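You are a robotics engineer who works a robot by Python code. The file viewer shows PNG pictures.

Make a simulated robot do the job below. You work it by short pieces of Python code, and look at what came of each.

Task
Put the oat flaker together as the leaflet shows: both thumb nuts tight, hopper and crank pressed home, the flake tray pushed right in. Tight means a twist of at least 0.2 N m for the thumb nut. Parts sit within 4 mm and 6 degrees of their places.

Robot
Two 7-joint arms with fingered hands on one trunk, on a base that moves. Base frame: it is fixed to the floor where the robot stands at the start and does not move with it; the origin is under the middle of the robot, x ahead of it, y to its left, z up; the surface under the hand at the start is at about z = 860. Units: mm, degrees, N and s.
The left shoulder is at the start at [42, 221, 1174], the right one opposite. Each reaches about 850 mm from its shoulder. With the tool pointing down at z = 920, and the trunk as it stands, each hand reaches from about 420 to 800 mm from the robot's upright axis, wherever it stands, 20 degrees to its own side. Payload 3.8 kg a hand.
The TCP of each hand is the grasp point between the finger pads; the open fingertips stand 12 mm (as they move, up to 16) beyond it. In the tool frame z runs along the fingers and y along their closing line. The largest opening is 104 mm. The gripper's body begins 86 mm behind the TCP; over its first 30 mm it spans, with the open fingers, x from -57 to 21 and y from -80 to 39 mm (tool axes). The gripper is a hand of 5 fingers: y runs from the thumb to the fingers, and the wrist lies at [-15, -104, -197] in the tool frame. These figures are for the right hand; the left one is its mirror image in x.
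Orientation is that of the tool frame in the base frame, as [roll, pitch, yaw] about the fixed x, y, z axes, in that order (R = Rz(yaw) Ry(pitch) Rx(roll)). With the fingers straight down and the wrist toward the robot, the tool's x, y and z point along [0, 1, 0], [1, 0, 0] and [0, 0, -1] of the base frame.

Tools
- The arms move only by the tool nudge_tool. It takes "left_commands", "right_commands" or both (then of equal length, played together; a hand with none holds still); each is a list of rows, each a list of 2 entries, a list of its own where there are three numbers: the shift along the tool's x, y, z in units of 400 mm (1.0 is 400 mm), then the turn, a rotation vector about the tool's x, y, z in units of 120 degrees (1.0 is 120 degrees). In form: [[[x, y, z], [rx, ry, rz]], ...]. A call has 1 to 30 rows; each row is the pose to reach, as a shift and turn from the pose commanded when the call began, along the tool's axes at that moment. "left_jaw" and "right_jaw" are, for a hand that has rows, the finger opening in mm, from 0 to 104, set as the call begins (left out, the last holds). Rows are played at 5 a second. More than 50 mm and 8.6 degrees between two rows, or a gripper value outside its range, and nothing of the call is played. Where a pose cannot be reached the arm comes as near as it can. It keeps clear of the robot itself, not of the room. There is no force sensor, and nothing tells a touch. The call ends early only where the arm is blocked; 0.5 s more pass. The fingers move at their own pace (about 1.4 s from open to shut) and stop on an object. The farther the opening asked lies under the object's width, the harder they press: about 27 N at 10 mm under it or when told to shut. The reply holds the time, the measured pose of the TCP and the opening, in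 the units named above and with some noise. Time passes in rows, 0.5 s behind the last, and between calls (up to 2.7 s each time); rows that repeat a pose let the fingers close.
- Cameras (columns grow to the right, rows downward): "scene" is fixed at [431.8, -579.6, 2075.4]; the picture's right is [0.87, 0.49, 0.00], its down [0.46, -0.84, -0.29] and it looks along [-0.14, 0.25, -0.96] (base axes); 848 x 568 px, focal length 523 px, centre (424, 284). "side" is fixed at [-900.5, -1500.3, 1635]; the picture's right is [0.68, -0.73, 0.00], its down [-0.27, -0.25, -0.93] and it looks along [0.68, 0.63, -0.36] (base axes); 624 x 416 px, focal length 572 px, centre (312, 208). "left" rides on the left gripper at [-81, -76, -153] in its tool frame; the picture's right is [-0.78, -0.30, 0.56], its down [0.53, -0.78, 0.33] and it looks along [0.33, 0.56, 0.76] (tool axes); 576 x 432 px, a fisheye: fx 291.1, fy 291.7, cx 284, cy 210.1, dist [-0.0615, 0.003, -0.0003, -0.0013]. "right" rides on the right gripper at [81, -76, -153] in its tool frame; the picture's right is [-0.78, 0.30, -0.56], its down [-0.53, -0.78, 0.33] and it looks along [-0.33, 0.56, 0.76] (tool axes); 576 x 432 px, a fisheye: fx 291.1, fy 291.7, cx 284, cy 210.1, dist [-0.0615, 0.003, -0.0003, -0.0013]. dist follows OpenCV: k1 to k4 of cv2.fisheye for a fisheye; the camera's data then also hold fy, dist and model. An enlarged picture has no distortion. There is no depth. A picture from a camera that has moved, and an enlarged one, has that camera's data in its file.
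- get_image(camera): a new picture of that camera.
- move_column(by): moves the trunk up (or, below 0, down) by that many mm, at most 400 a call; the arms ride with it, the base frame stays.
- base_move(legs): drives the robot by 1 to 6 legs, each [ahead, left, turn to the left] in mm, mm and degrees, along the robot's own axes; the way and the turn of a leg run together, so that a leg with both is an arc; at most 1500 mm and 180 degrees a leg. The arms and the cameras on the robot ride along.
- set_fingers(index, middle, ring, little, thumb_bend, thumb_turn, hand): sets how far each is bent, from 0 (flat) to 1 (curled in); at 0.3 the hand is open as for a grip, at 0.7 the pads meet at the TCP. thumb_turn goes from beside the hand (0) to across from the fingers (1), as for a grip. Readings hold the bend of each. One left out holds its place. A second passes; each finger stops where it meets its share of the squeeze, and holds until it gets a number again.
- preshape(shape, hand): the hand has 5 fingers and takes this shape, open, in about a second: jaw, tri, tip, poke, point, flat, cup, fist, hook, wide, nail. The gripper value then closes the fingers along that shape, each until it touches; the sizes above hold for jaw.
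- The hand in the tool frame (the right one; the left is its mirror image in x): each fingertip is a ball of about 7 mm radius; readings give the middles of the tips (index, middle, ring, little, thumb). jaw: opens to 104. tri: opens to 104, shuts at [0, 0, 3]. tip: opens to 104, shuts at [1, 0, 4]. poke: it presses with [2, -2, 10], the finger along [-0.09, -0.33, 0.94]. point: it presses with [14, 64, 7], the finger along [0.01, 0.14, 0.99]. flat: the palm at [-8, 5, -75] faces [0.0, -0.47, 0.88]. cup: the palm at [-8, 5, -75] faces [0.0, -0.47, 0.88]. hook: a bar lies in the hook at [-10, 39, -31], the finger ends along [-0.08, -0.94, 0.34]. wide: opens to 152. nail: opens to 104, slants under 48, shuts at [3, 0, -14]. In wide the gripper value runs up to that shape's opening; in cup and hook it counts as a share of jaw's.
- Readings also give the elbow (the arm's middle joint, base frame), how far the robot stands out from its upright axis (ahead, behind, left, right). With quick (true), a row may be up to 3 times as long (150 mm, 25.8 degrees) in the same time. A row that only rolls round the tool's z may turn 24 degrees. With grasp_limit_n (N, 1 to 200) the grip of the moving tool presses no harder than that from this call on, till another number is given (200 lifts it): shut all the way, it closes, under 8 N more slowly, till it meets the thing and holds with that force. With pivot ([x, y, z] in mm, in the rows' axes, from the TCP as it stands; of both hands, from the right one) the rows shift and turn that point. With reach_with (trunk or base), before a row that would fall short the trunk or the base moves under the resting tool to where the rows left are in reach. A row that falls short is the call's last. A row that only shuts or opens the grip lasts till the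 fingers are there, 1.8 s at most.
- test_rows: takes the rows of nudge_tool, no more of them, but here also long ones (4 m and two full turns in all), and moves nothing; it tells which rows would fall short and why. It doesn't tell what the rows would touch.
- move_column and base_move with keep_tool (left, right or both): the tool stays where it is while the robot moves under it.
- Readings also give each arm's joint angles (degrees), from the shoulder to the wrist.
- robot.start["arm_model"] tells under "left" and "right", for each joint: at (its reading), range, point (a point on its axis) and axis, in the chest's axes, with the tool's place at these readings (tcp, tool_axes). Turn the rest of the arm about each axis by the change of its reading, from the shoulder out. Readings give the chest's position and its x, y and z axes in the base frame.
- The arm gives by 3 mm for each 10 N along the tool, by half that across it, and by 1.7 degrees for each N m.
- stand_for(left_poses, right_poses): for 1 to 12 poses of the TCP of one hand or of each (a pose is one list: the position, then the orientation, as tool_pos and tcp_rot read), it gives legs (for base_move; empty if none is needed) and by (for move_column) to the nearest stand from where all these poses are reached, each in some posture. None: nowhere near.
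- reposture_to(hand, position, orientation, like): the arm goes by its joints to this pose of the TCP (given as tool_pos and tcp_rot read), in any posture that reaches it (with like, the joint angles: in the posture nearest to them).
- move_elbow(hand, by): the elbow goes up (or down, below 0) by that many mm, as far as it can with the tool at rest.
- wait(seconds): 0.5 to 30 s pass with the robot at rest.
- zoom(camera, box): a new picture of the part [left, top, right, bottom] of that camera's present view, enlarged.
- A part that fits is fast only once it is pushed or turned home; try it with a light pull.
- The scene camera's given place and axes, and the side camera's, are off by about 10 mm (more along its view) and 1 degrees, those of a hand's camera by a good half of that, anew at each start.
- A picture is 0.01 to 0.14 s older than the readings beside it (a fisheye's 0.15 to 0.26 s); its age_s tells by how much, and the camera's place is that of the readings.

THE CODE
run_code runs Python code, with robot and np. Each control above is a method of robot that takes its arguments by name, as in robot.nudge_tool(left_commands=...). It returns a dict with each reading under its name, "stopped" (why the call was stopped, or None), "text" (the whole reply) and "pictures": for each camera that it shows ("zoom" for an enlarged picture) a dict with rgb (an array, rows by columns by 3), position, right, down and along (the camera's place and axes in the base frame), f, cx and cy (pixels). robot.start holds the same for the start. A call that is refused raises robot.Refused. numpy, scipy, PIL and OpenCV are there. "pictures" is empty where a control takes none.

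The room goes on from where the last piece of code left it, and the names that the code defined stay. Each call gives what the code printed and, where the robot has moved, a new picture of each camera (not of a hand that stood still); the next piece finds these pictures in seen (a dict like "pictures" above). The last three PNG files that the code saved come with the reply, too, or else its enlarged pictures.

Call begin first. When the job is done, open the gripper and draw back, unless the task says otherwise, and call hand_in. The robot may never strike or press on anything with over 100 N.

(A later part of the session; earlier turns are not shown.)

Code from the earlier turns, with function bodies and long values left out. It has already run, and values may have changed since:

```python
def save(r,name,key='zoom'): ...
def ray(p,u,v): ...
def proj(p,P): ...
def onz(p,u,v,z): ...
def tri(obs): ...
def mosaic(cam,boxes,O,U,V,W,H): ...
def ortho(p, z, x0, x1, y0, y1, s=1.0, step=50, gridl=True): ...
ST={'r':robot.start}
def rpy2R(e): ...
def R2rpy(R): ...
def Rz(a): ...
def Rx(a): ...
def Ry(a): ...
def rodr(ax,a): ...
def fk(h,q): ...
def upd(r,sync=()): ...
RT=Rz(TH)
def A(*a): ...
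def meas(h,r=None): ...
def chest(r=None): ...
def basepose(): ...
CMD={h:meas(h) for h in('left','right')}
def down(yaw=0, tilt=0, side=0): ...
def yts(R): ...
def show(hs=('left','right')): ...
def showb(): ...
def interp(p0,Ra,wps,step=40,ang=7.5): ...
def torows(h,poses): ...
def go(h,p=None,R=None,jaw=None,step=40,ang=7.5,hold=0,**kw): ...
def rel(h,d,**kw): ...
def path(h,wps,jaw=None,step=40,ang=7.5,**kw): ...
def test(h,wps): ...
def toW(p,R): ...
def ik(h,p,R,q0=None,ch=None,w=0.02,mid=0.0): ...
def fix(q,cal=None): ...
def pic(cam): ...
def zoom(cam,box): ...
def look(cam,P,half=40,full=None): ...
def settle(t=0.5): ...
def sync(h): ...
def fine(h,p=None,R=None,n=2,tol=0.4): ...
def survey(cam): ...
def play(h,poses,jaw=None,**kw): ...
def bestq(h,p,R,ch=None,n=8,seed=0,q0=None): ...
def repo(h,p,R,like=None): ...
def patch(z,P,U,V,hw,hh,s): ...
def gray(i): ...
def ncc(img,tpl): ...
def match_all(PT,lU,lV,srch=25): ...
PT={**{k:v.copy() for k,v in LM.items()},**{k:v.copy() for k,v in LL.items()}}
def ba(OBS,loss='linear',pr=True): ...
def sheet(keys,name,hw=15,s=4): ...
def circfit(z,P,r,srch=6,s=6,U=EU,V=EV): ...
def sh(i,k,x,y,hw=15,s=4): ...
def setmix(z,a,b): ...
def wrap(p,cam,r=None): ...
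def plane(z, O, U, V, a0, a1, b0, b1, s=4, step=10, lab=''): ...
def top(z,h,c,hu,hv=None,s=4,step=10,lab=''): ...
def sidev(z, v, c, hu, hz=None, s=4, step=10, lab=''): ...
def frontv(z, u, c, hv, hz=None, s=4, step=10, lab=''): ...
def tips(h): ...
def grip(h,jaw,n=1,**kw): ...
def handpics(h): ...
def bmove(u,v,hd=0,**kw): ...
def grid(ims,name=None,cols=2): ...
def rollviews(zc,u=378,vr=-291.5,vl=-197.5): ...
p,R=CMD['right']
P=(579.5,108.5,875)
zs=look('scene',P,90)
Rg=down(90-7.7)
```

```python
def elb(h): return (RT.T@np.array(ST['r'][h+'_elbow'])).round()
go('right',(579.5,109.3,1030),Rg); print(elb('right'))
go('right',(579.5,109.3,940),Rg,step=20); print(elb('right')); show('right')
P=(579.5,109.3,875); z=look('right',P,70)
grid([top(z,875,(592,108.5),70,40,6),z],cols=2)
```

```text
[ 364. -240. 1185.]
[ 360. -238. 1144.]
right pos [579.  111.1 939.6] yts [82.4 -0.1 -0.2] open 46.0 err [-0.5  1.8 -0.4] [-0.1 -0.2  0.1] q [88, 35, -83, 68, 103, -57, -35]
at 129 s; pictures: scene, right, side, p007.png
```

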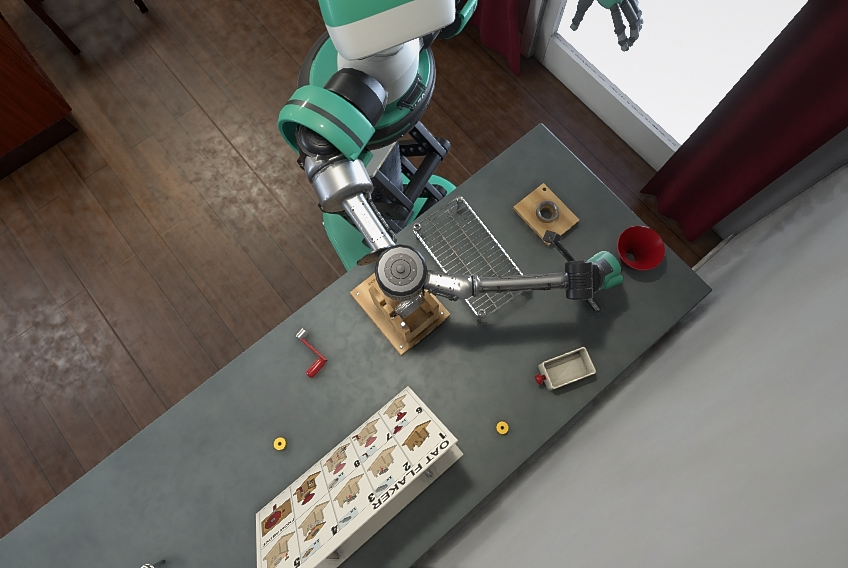

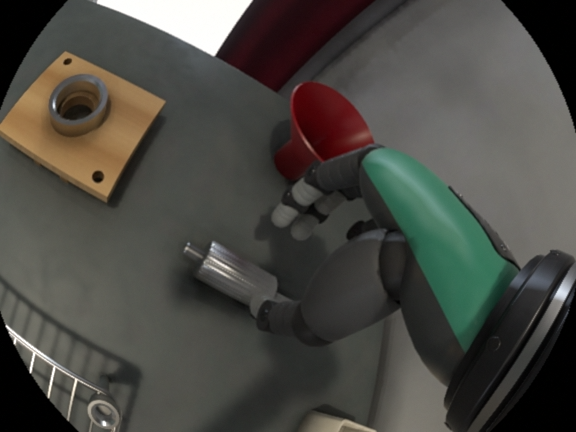

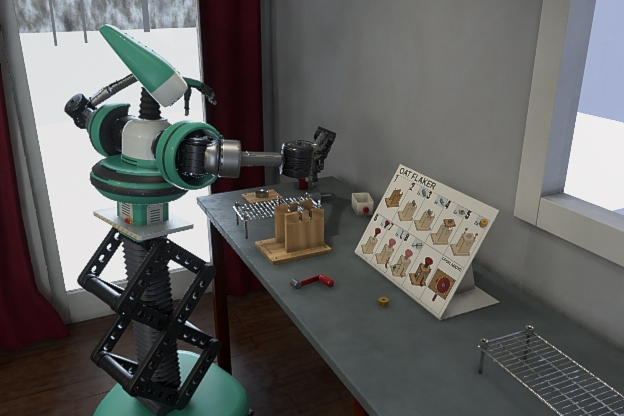

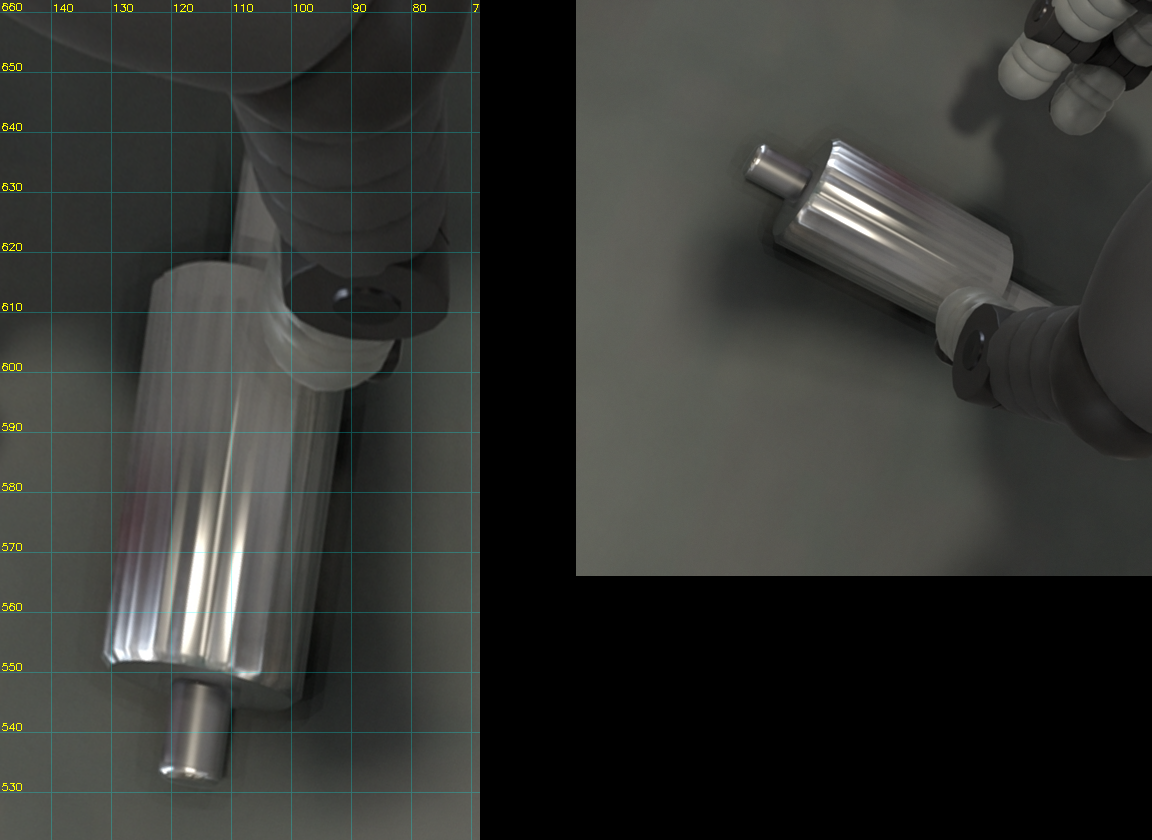

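```python
go('right',(579.8,108.8,905),Rg,step=12); print(elb('right'))
go('right',(579.8,108.8,878),Rg,step=6,hold=1); print(elb('right')); show('right')
grip('right',15,2); tips('right')
rel('right',(0,0,40),step=8); tips('right'); show('right')
p,R=meas('right'); grid([look('right',p,70),look('left',p,90)],cols=2)
```

```text
[ 355. -234. 1136.]
[ 356. -234. 1122.]
right pos [579.9 109.8 878.9] yts [82.4 -0.1 -0.2] open 46.0 err [0.1 1.  0.9] [-0.1 -0.2  0.1] q [82, 33, -84, 64, 102, -52, -39]
right tri open 22.6 bend [0.61, 0.61, 1.0, 1.0, 0.59, 1.0] tips [[7.4, 19.5, 3.5], [-9.8, 19.2, 4.4], [-23.7, -7.3, -62.1], [-36.0, -8.8, -68.0], [-0.3, -21.3, 3.2]]
right tri open 22.6 bend [0.6, 0.61, 1.0, 1.0, 0.59, 1.0] tips [[7.4, 19.5, 3.5], [-9.8, 19.2, 4.4], [-25.2, -5.2, -65.3], [-36.9, -6.6, -71.7], [-0.1, -21.5, 2.8]]
right pos [580.1 109.4 918.4] yts [82.3 -0.1 -0.2] open 22.6 err [0.3 0.6 0.4] [-0.1 -0.2 -0. ] q [85, 34, -84, 67, 103, -55, -37]
at 134 s; pictures: scene, right, side, p008.png
```

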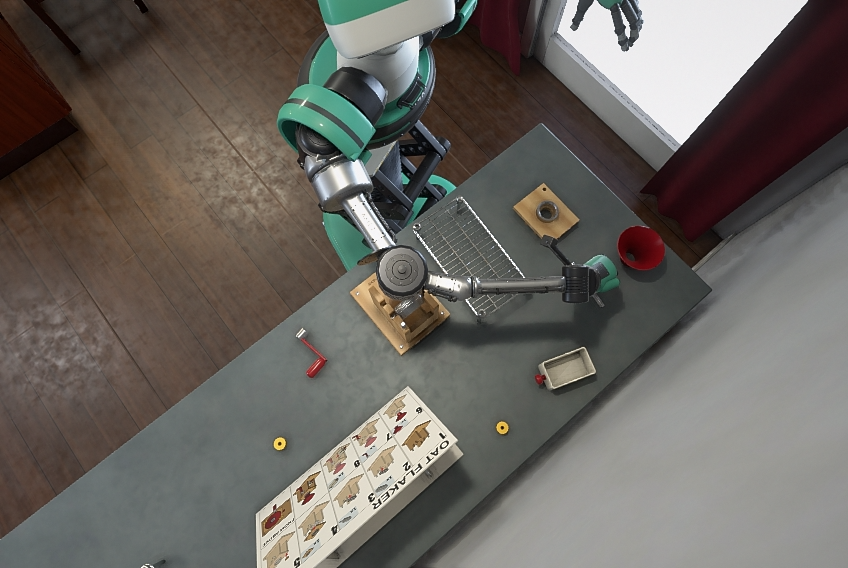

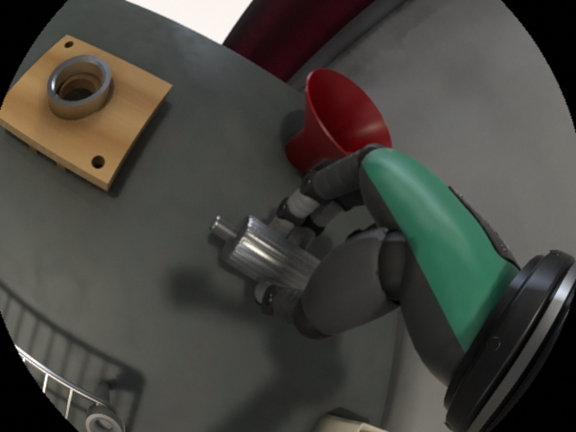

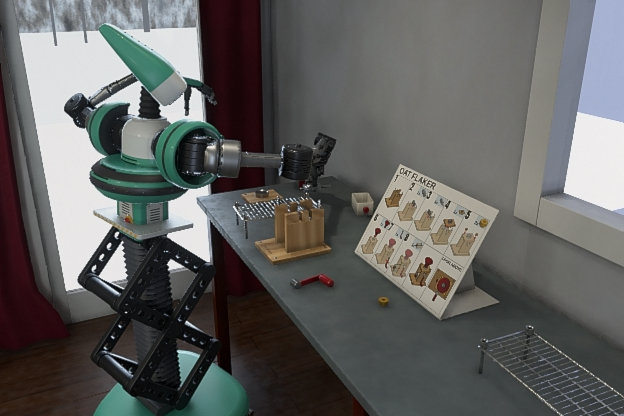

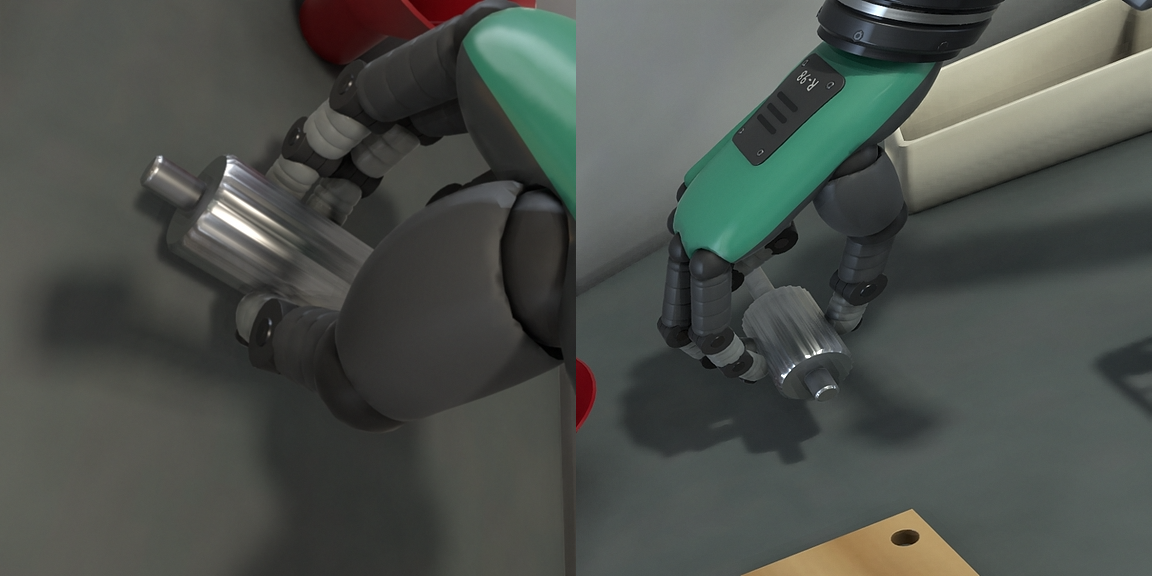

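```python
go('right',(560,90,1120),Rg,step=25)
go('right',(520,60,1120),down(30,0),step=25,ang=6); tips('right')
bmove(-250,-100,0)
Rl=down(-60,35)
print(test('left',[((330,60,1120),down(-40,25)),((485,-80,1020),Rl)]).split('\n')[0])
path('left',[((330,60,1120),down(-40,25)),((485,-80,1020),Rl)]); show('left')
Rp=down(0,45)
print(test('right',[((346,-244.5,1070),Rp),((346,-244.5,975),Rp)]).split('\n')[0])
go('right',(346,-244.5,1080),Rp,step=20,ang=5); go('right',(347,-244.5,1032),Rp,step=10); settle(); show('right'); tips('right')
P=(346,-255,1020)
zr=look('right',P,70); zl=look('left',(346,-200,1015),45); zs=look('scene',P,75); zd=look('side',P,70)
grid([zr,zl,zs,zd],cols=2)
```

```text
right tri open 22.8 bend [0.61, 0.61, 1.0, 1.0, 0.58, 1.0] tips [[7.4, 19.5, 3.5], [-9.8, 19.2, 4.4], [-24.5, -4.0, -64.4], [-36.9, -6.6, -71.7], [-1.6, -22.0, 3.4]]
base [-245.7 -100.3    0.6] chest [-245.7 -100.4 1189.9] trunk [-262.0, 195.0] t 143.0
every row is in reach
left pos [ 483.6  -79.2 1020.8] yts [-59.9  35.3  -0.2] open 103.9 err [-1.4  0.8  0.8] [-0.4  0.   0. ] q [83, 15, -69, 35, 134, -46, -72]
every row is in reach
right pos [ 345.5 -244.8 1031.7] yts [ 0.2 45.  -0.1] open 22.3 err [-1.5 -0.3 -0.3] [-0.1 -0.   0.1] q [92, 56, -102, 122, -6, -67, 99]
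right tri open 22.3 bend [0.62, 0.61, 1.0, 1.0, 0.58, 1.0] tips [[8.2, 17.3, 3.4], [-9.1, 18.1, 4.0], [-24.5, -4.0, -64.4], [-36.9, -6.6, -71.7], [-0.1, -23.3, 3.7]]
at 152 s; pictures: scene, right, left, side, p009.png
```

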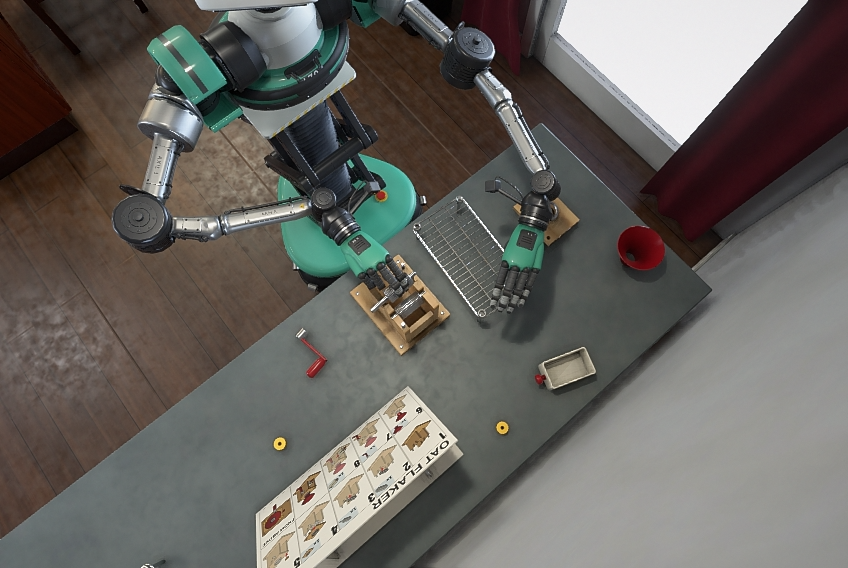

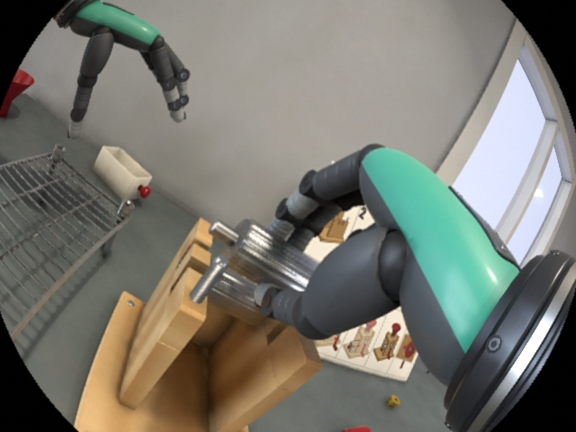

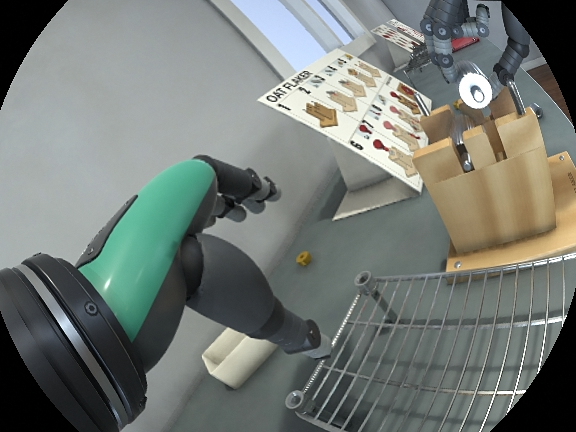

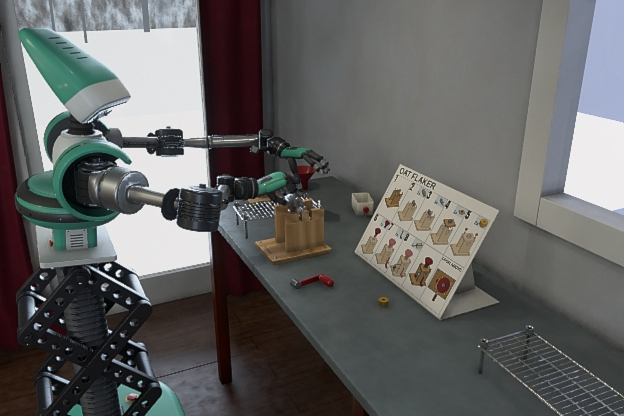

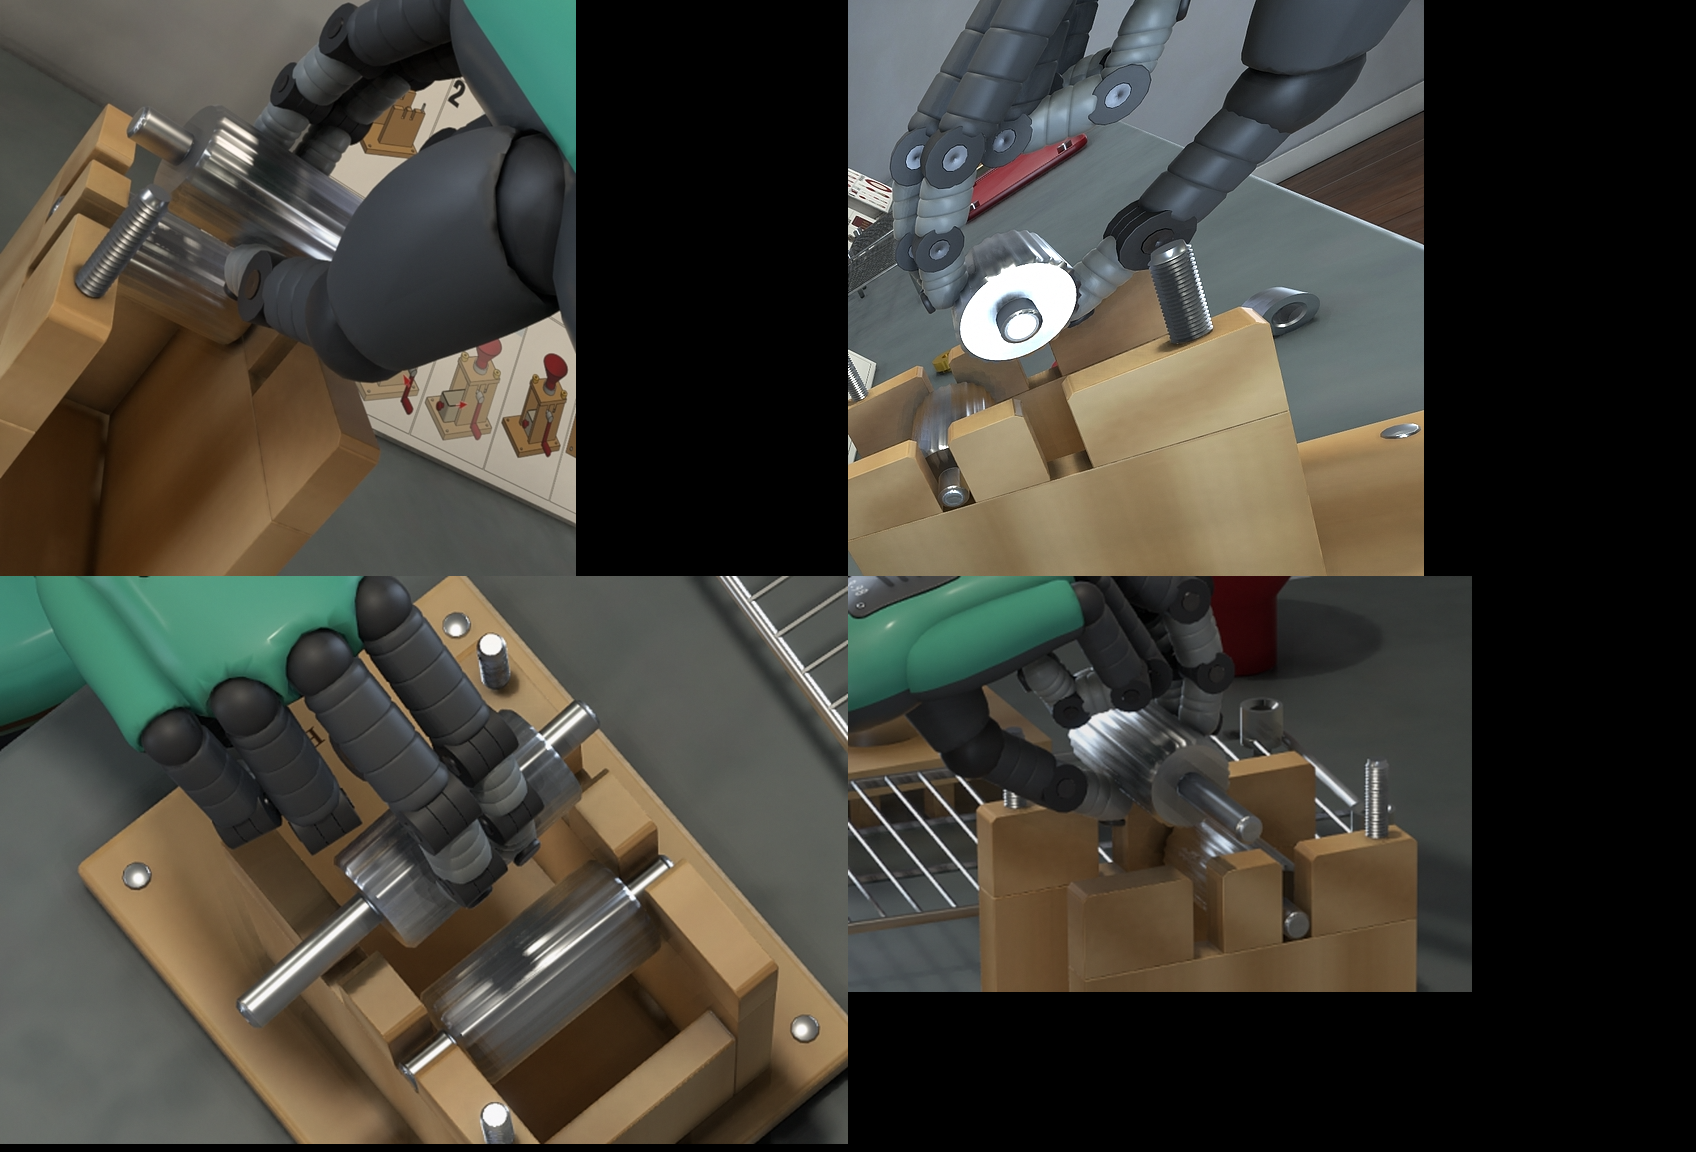

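```python
print('SR',tri([(zd,1377-848,763-576),(zs,495,1114-576)]),PT['SR'])
ER=tri([(zd,1248-848,830-576),(zs,247,1015-576)]); EL=tri([(zs,590,714-576),(zl,1021-848,324),(zr,136,120)])
print(ER,EL); d=EL[0]-ER[0]; print(np.linalg.norm(d),'yaw',np.degrees(np.arctan2(-d[0],d[1])),'roll',np.degrees(np.arctan2(d[2],d[1])))
def rollviews(zc,u=346,vr=-291.5,vl=-197.5):
    P=(u,-255,zc)
    zs=look('scene',P,75); zd=look('side',P,70); zl=look('left',(u,-200,zc),40)
    grid([top(zs,zc,(u,-258),25,68,6,5,'scene at axis height'),sidev(zd,vr,(u+5,1000),40,40,6,5,'side, right face'),top(zs,1000,(u,-258),25,68,6,5,'scene at wall top'),sidev(zl,vl,(u,1000),40,40,6,5,'left cam, left face')],cols=2)
    return zs,zd,zl
_=rollviews((ER[0][2]+EL[0][2])/2)
```

```text
SR (array([ 412.82, -284.99, 1026.13]), [0.5, 0.5]) [ 411.34 -284.46 1026.61]
(array([ 349.72, -317.32, 1023.95]), [0.1, 0.1]) (array([ 344.72, -196.53, 1028.69]), [0.9, 1.0, 0.5])
120.99106161704466 yaw 2.3697505204846703 roll 2.2486392936301125
at 152 s; pictures: p010.png
```

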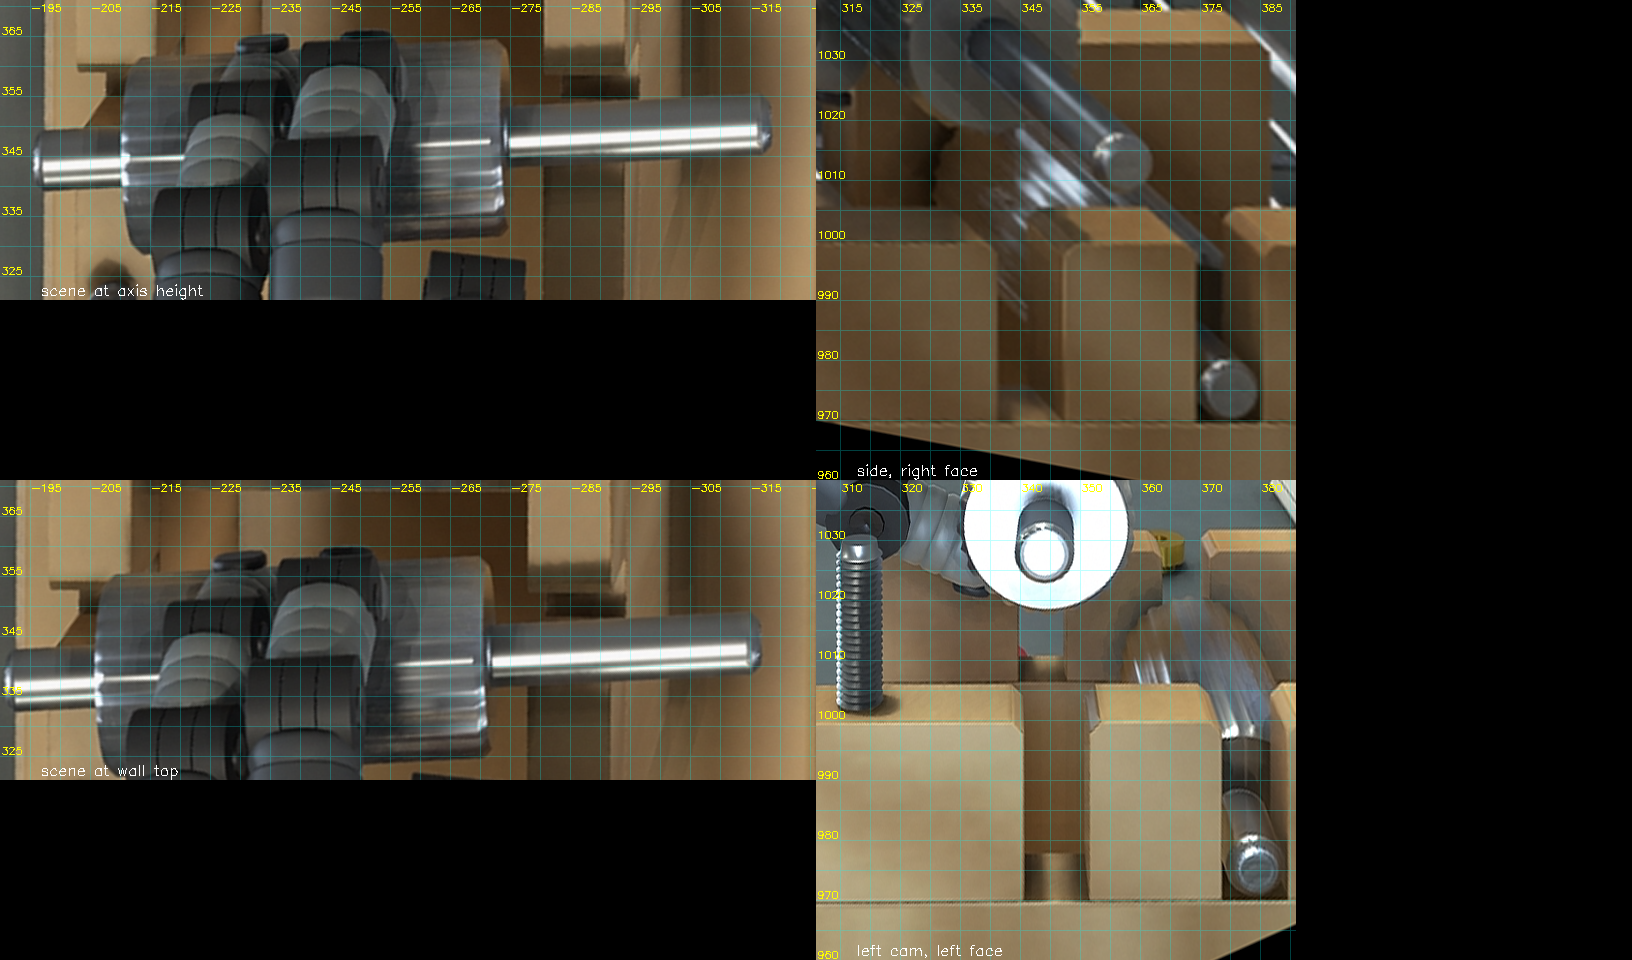

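```python
p,R=CMD['right']; go('right',p+A(0.3,-1.0,-9),Rx(-2.2)@Rz(-2.6)@R,step=3,hold=1); show('right'); tips('right')
zs,zd,zl=rollviews(1018)
```

```text
right pos [ 346.8 -246.5 1021.3] yts [-0.4 45.1 -3. ] open 22.3 err [-0.5 -1.  -1.7] [ 0.1 -0.   0.1] q [91, 54, -102, 121, -7, -71, 98]
right tri open 22.3 bend [0.62, 0.61, 1.0, 1.0, 0.58, 1.0] tips [[8.2, 17.3, 3.4], [-9.1, 18.1, 4.0], [-24.5, -4.0, -64.4], [-36.9, -6.6, -71.7], [-0.1, -23.3, 3.7]]
at 154 s; pictures: scene, right, side, p011.png
```

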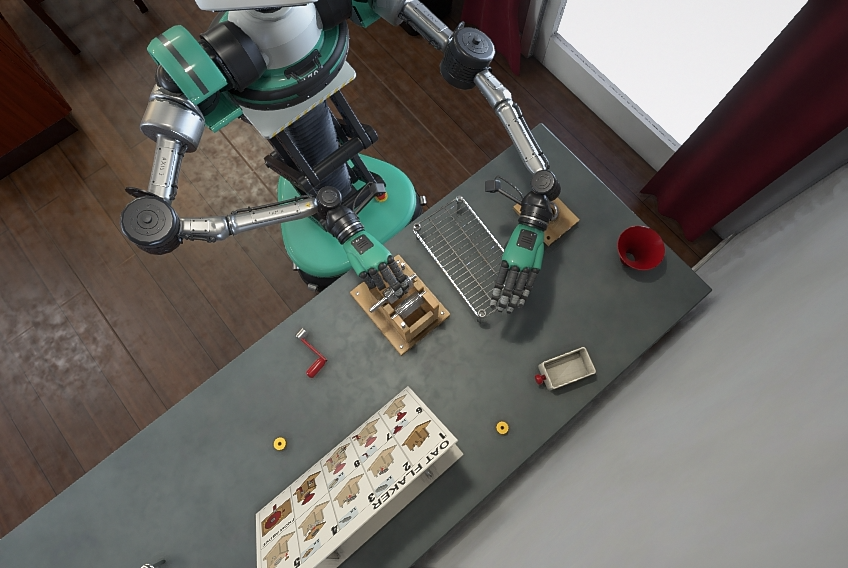

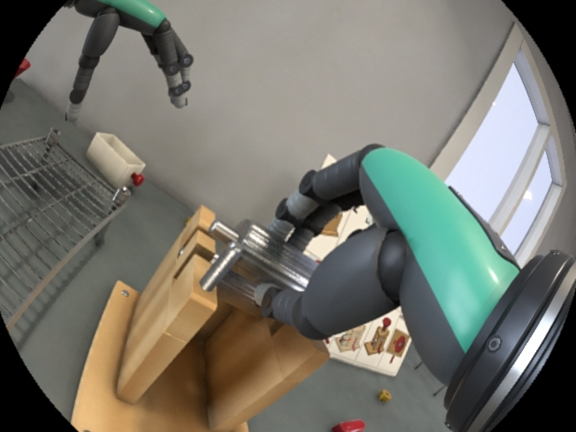

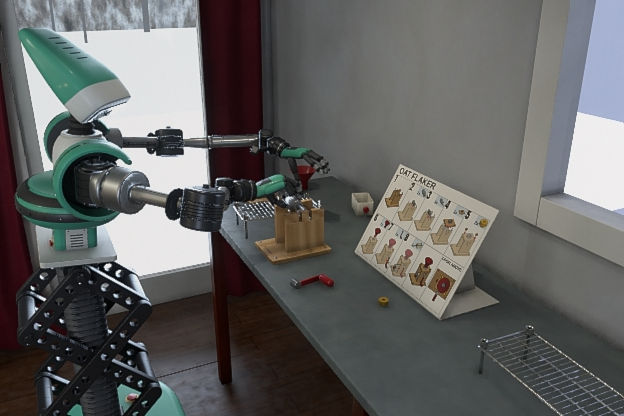

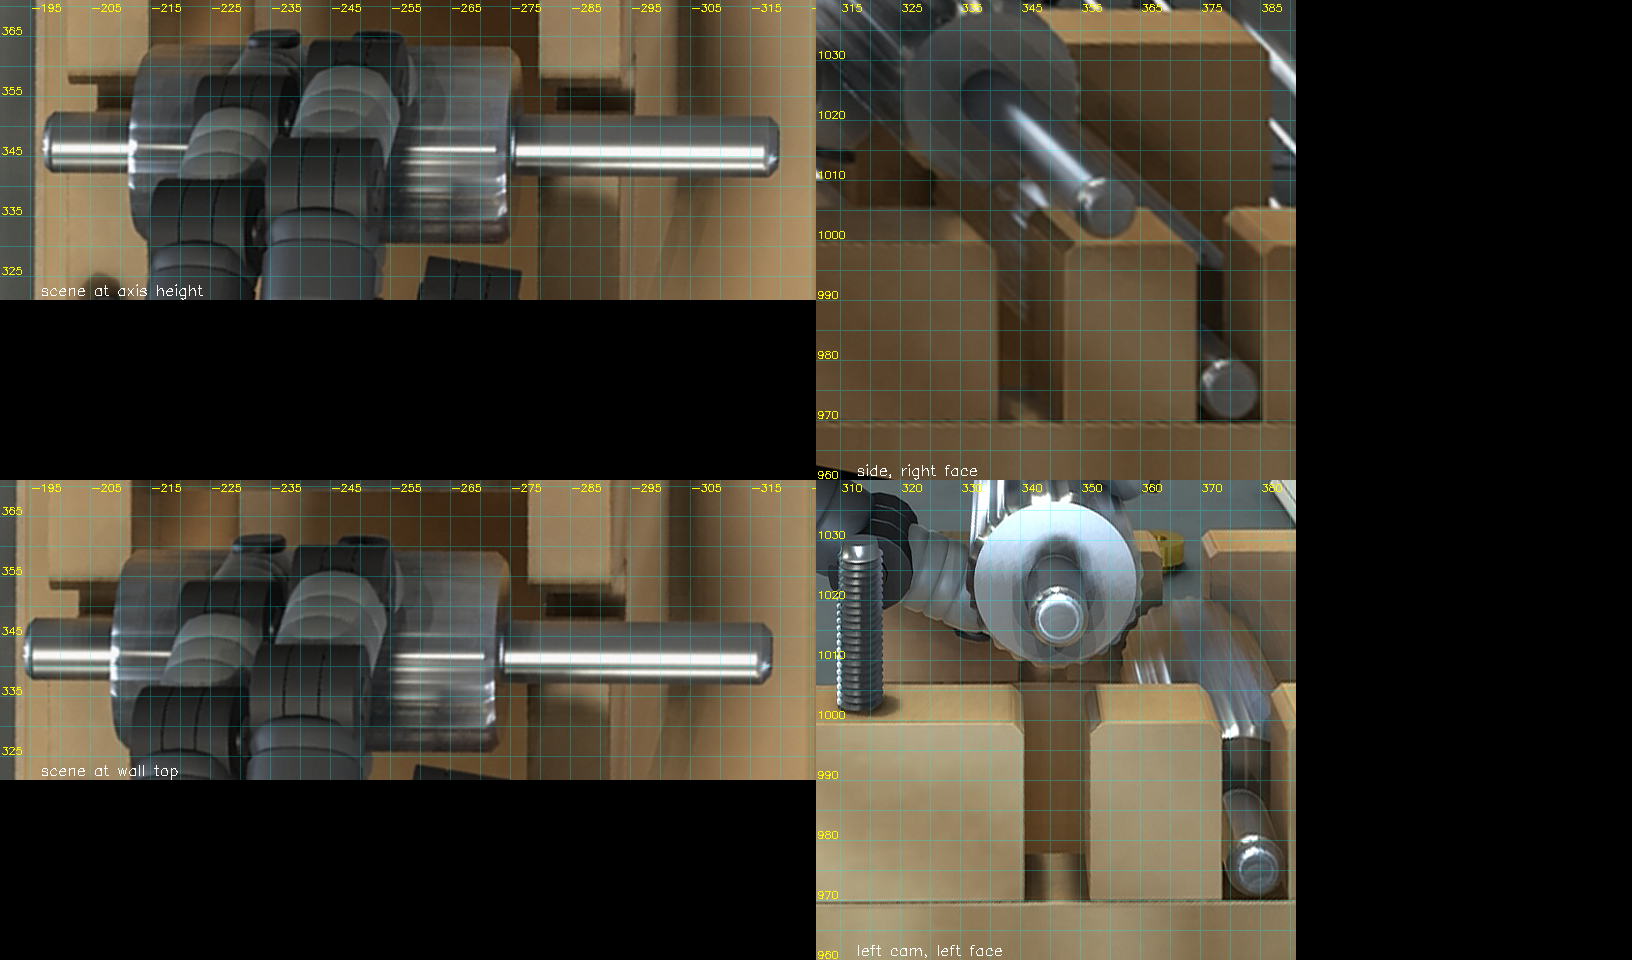

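```python
rel('right',(-0.4,-0.2,-22),step=3,hold=1); show('right'); tips('right')
rel('right',(0,0,-14),step=3,hold=1); show('right'); tips('right')
zs,zd,zl=rollviews(981)
```

```text
right pos [ 346.3 -245.7  999.8] yts [-0.4 45.1 -3. ] open 21.8 err [-0.6 -0.  -1.2] [ 0.1 -0.   0.1] q [89, 53, -104, 120, -10, -71, 101]
right tri open 21.8 bend [0.62, 0.62, 1.0, 1.0, 0.59, 1.0] tips [[8.7, 16.8, 3.0], [-7.2, 18.3, 4.0], [-24.5, -4.0, -64.4], [-36.9, -6.6, -71.7], [-0.1, -23.3, 3.7]]
right pos [ 345.5 -246.   986.5] yts [-0.4 45.1 -3. ] open 22.3 err [-1.4 -0.3 -0.5] [ 0.1 -0.   0.1] q [87, 52, -104, 119, -12, -71, 102]
right tri open 22.3 bend [0.62, 0.62, 1.0, 1.0, 0.59, 1.0] tips [[8.7, 18.1, 4.1], [-7.2, 18.3, 4.0], [-24.5, -4.0, -64.4], [-36.9, -6.6, -71.7], [-0.1, -23.3, 3.7]]
at 157 s; pictures: scene, right, side, p012.png
```

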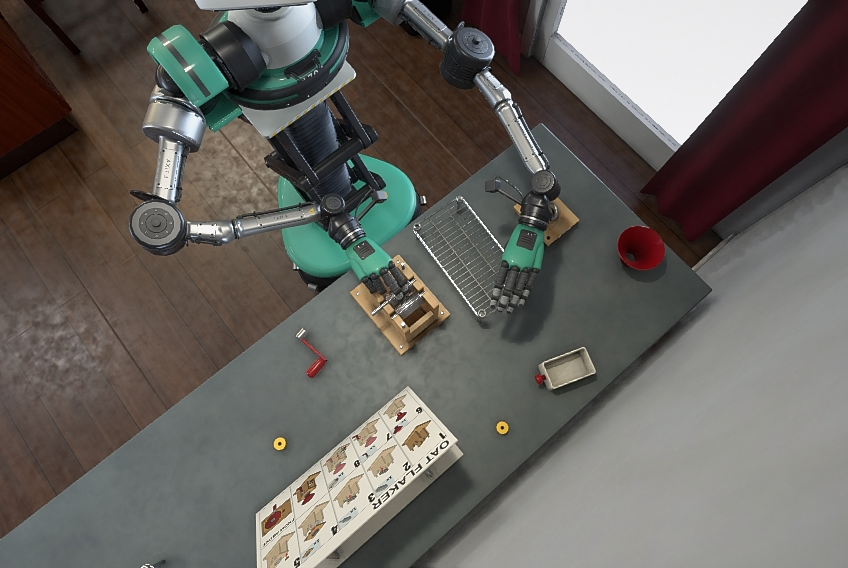

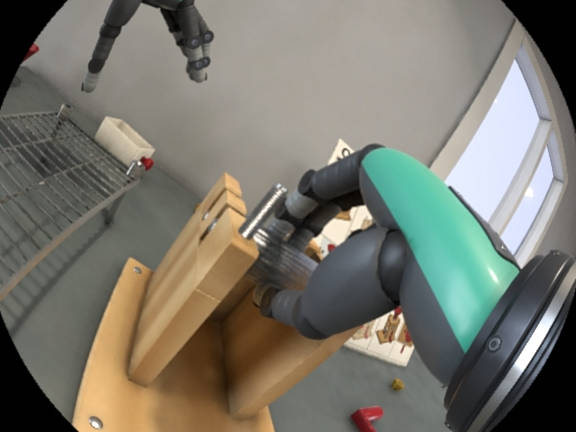

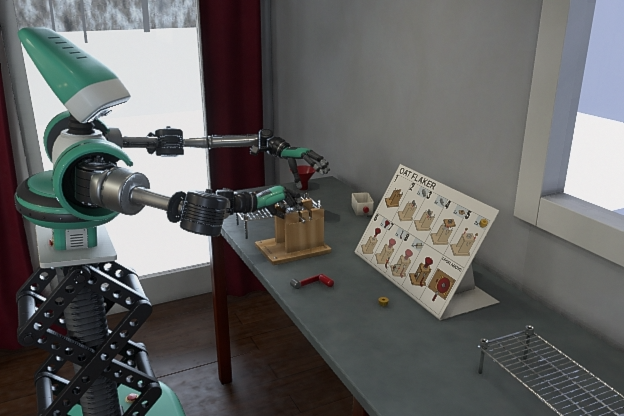

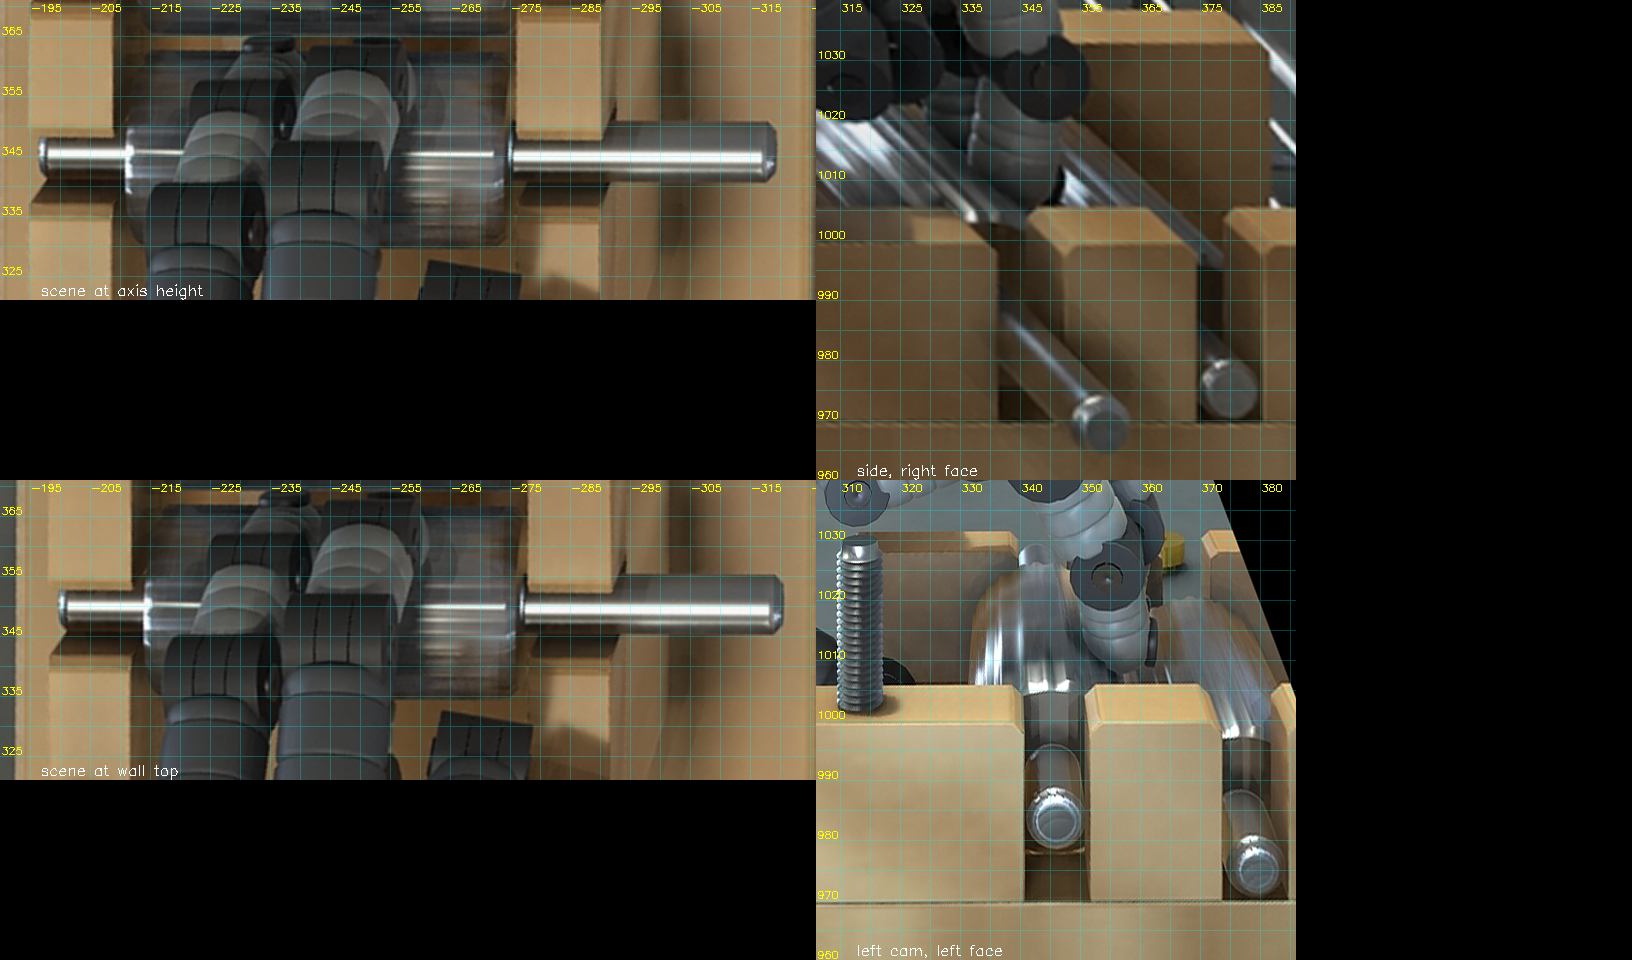

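```python
rel('right',(0,-0.5,-6),step=2,hold=1); show('right')
grip('right',44,2); tips('right')
p,R=CMD['right']; go('right',p-R[:,2]*35,step=8); rel('right',(-10,0,110),step=25); show('right')
_=rollviews(975,362)
```

```text
right pos [ 345.9 -246.7  979.8] yts [-0.4 45.1 -3. ] open 22.3 err [-1.  -0.5 -1.2] [ 0.1 -0.   0.1] q [86, 52, -104, 118, -13, -71, 102]
right tri open 44.3 bend [0.53, 0.53, 0.96, 0.97, 0.52, 1.0] tips [[9.0, 28.9, 4.3], [-8.3, 29.1, 3.8], [-24.9, -5.6, -57.6], [-36.9, -8.7, -63.1], [0.2, -30.4, 2.6]]
right pos [ 310.5 -244.6 1115.9] yts [-0.5 45.1 -3.1] open 44.3 err [-1.7 -0.5  0.2] [-0.  -0.  -0.1] q [100, 58, -96, 132, 8, -76, 89]
at 163 s; pictures: scene, right, side, p013.png
```

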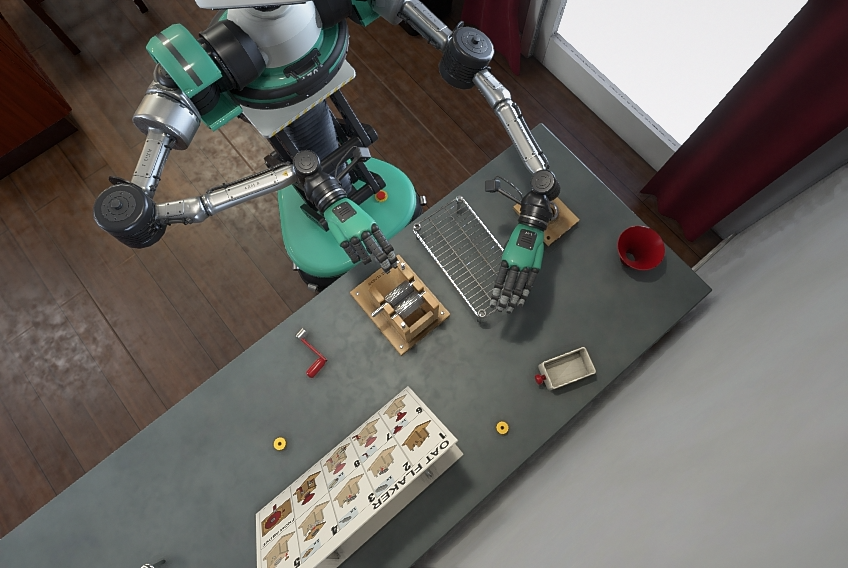

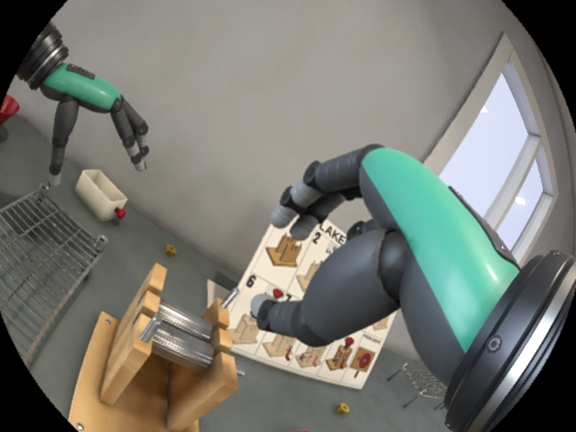

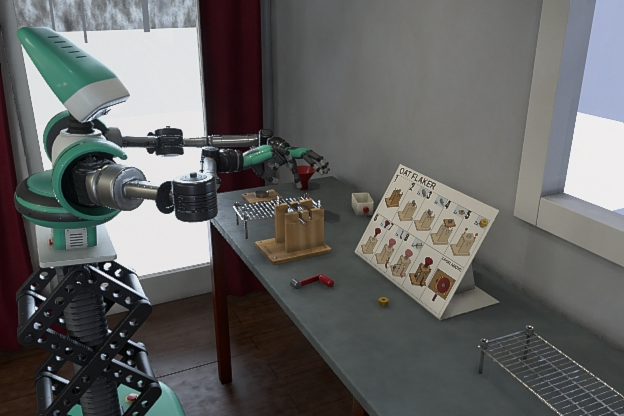

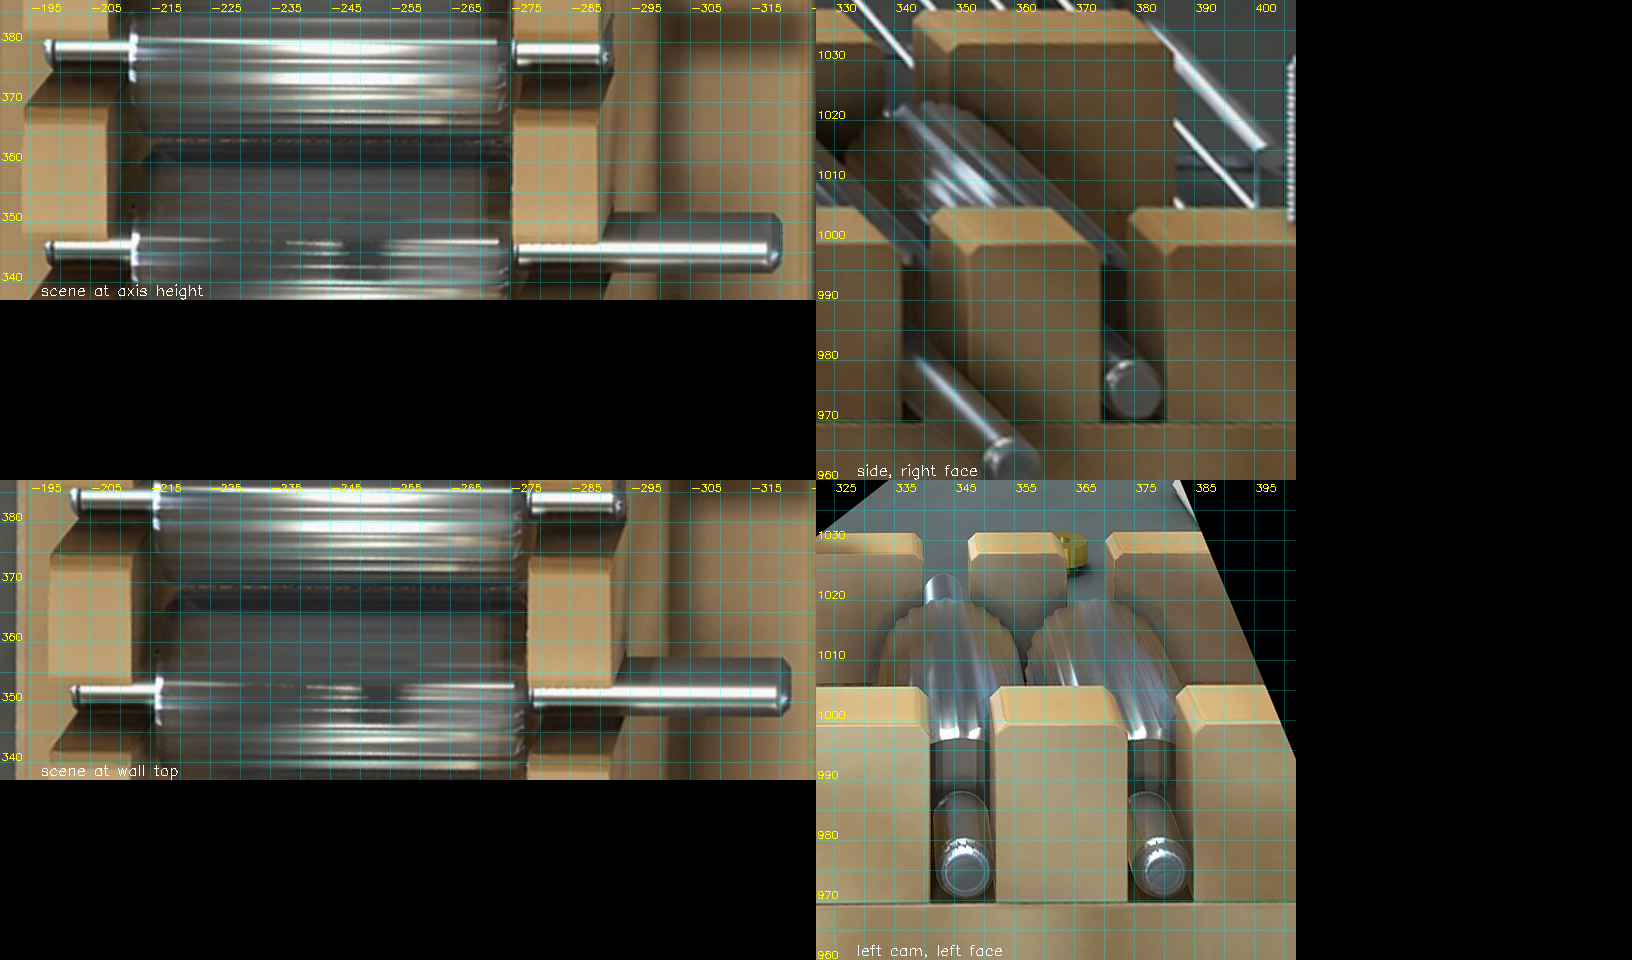

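```python
path('left',[((330,60,1130),down(-40,25)),((170,150,1200),down(-10,15))])
go('right',(340,-240,1120),down(0,0),jaw=72)
bmove(-200,300,0)
Rg=down(-0.5)
print(test('right',[((399.5,170,1000),Rg),((399.5,170,903),Rg)]).split('\n')[0])
go('right',(399.5,170,985),Rg); settle(); show('right'); tips('right')
P=(399.5,170,890); z=look('right',P,90); zs=look('scene',P,100); zl=look('left',P,100)
grid([top(x,890,P,75,60,5) for x in (z,zs,zl)],cols=3)
grid([zl,z],cols=2)
```

```text
base [-198.3  298.2    0.8] chest [-201.7  298.2 1197.1] trunk [-269.0, 188.0] t 171.6
every row is in reach
right pos [398.  169.  983.1] yts [-0.5 -0.  -0.2] open 69.8 err [-1.5 -1.  -1.9] [-0.2  0.  -0. ] q [95, 42, -92, 96, 57, -68, 62]
right tri open 69.8 bend [0.42, 0.43, 0.95, 0.96, 0.44, 0.99] tips [[8.8, 43.3, 4.0], [-7.9, 43.1, 4.3], [-25.3, -7.5, -54.4], [-36.5, -8.6, -62.3], [0.2, -44.5, 3.2]]
at 173 s; pictures: scene, right, left, side, p014.png, p015.png
```

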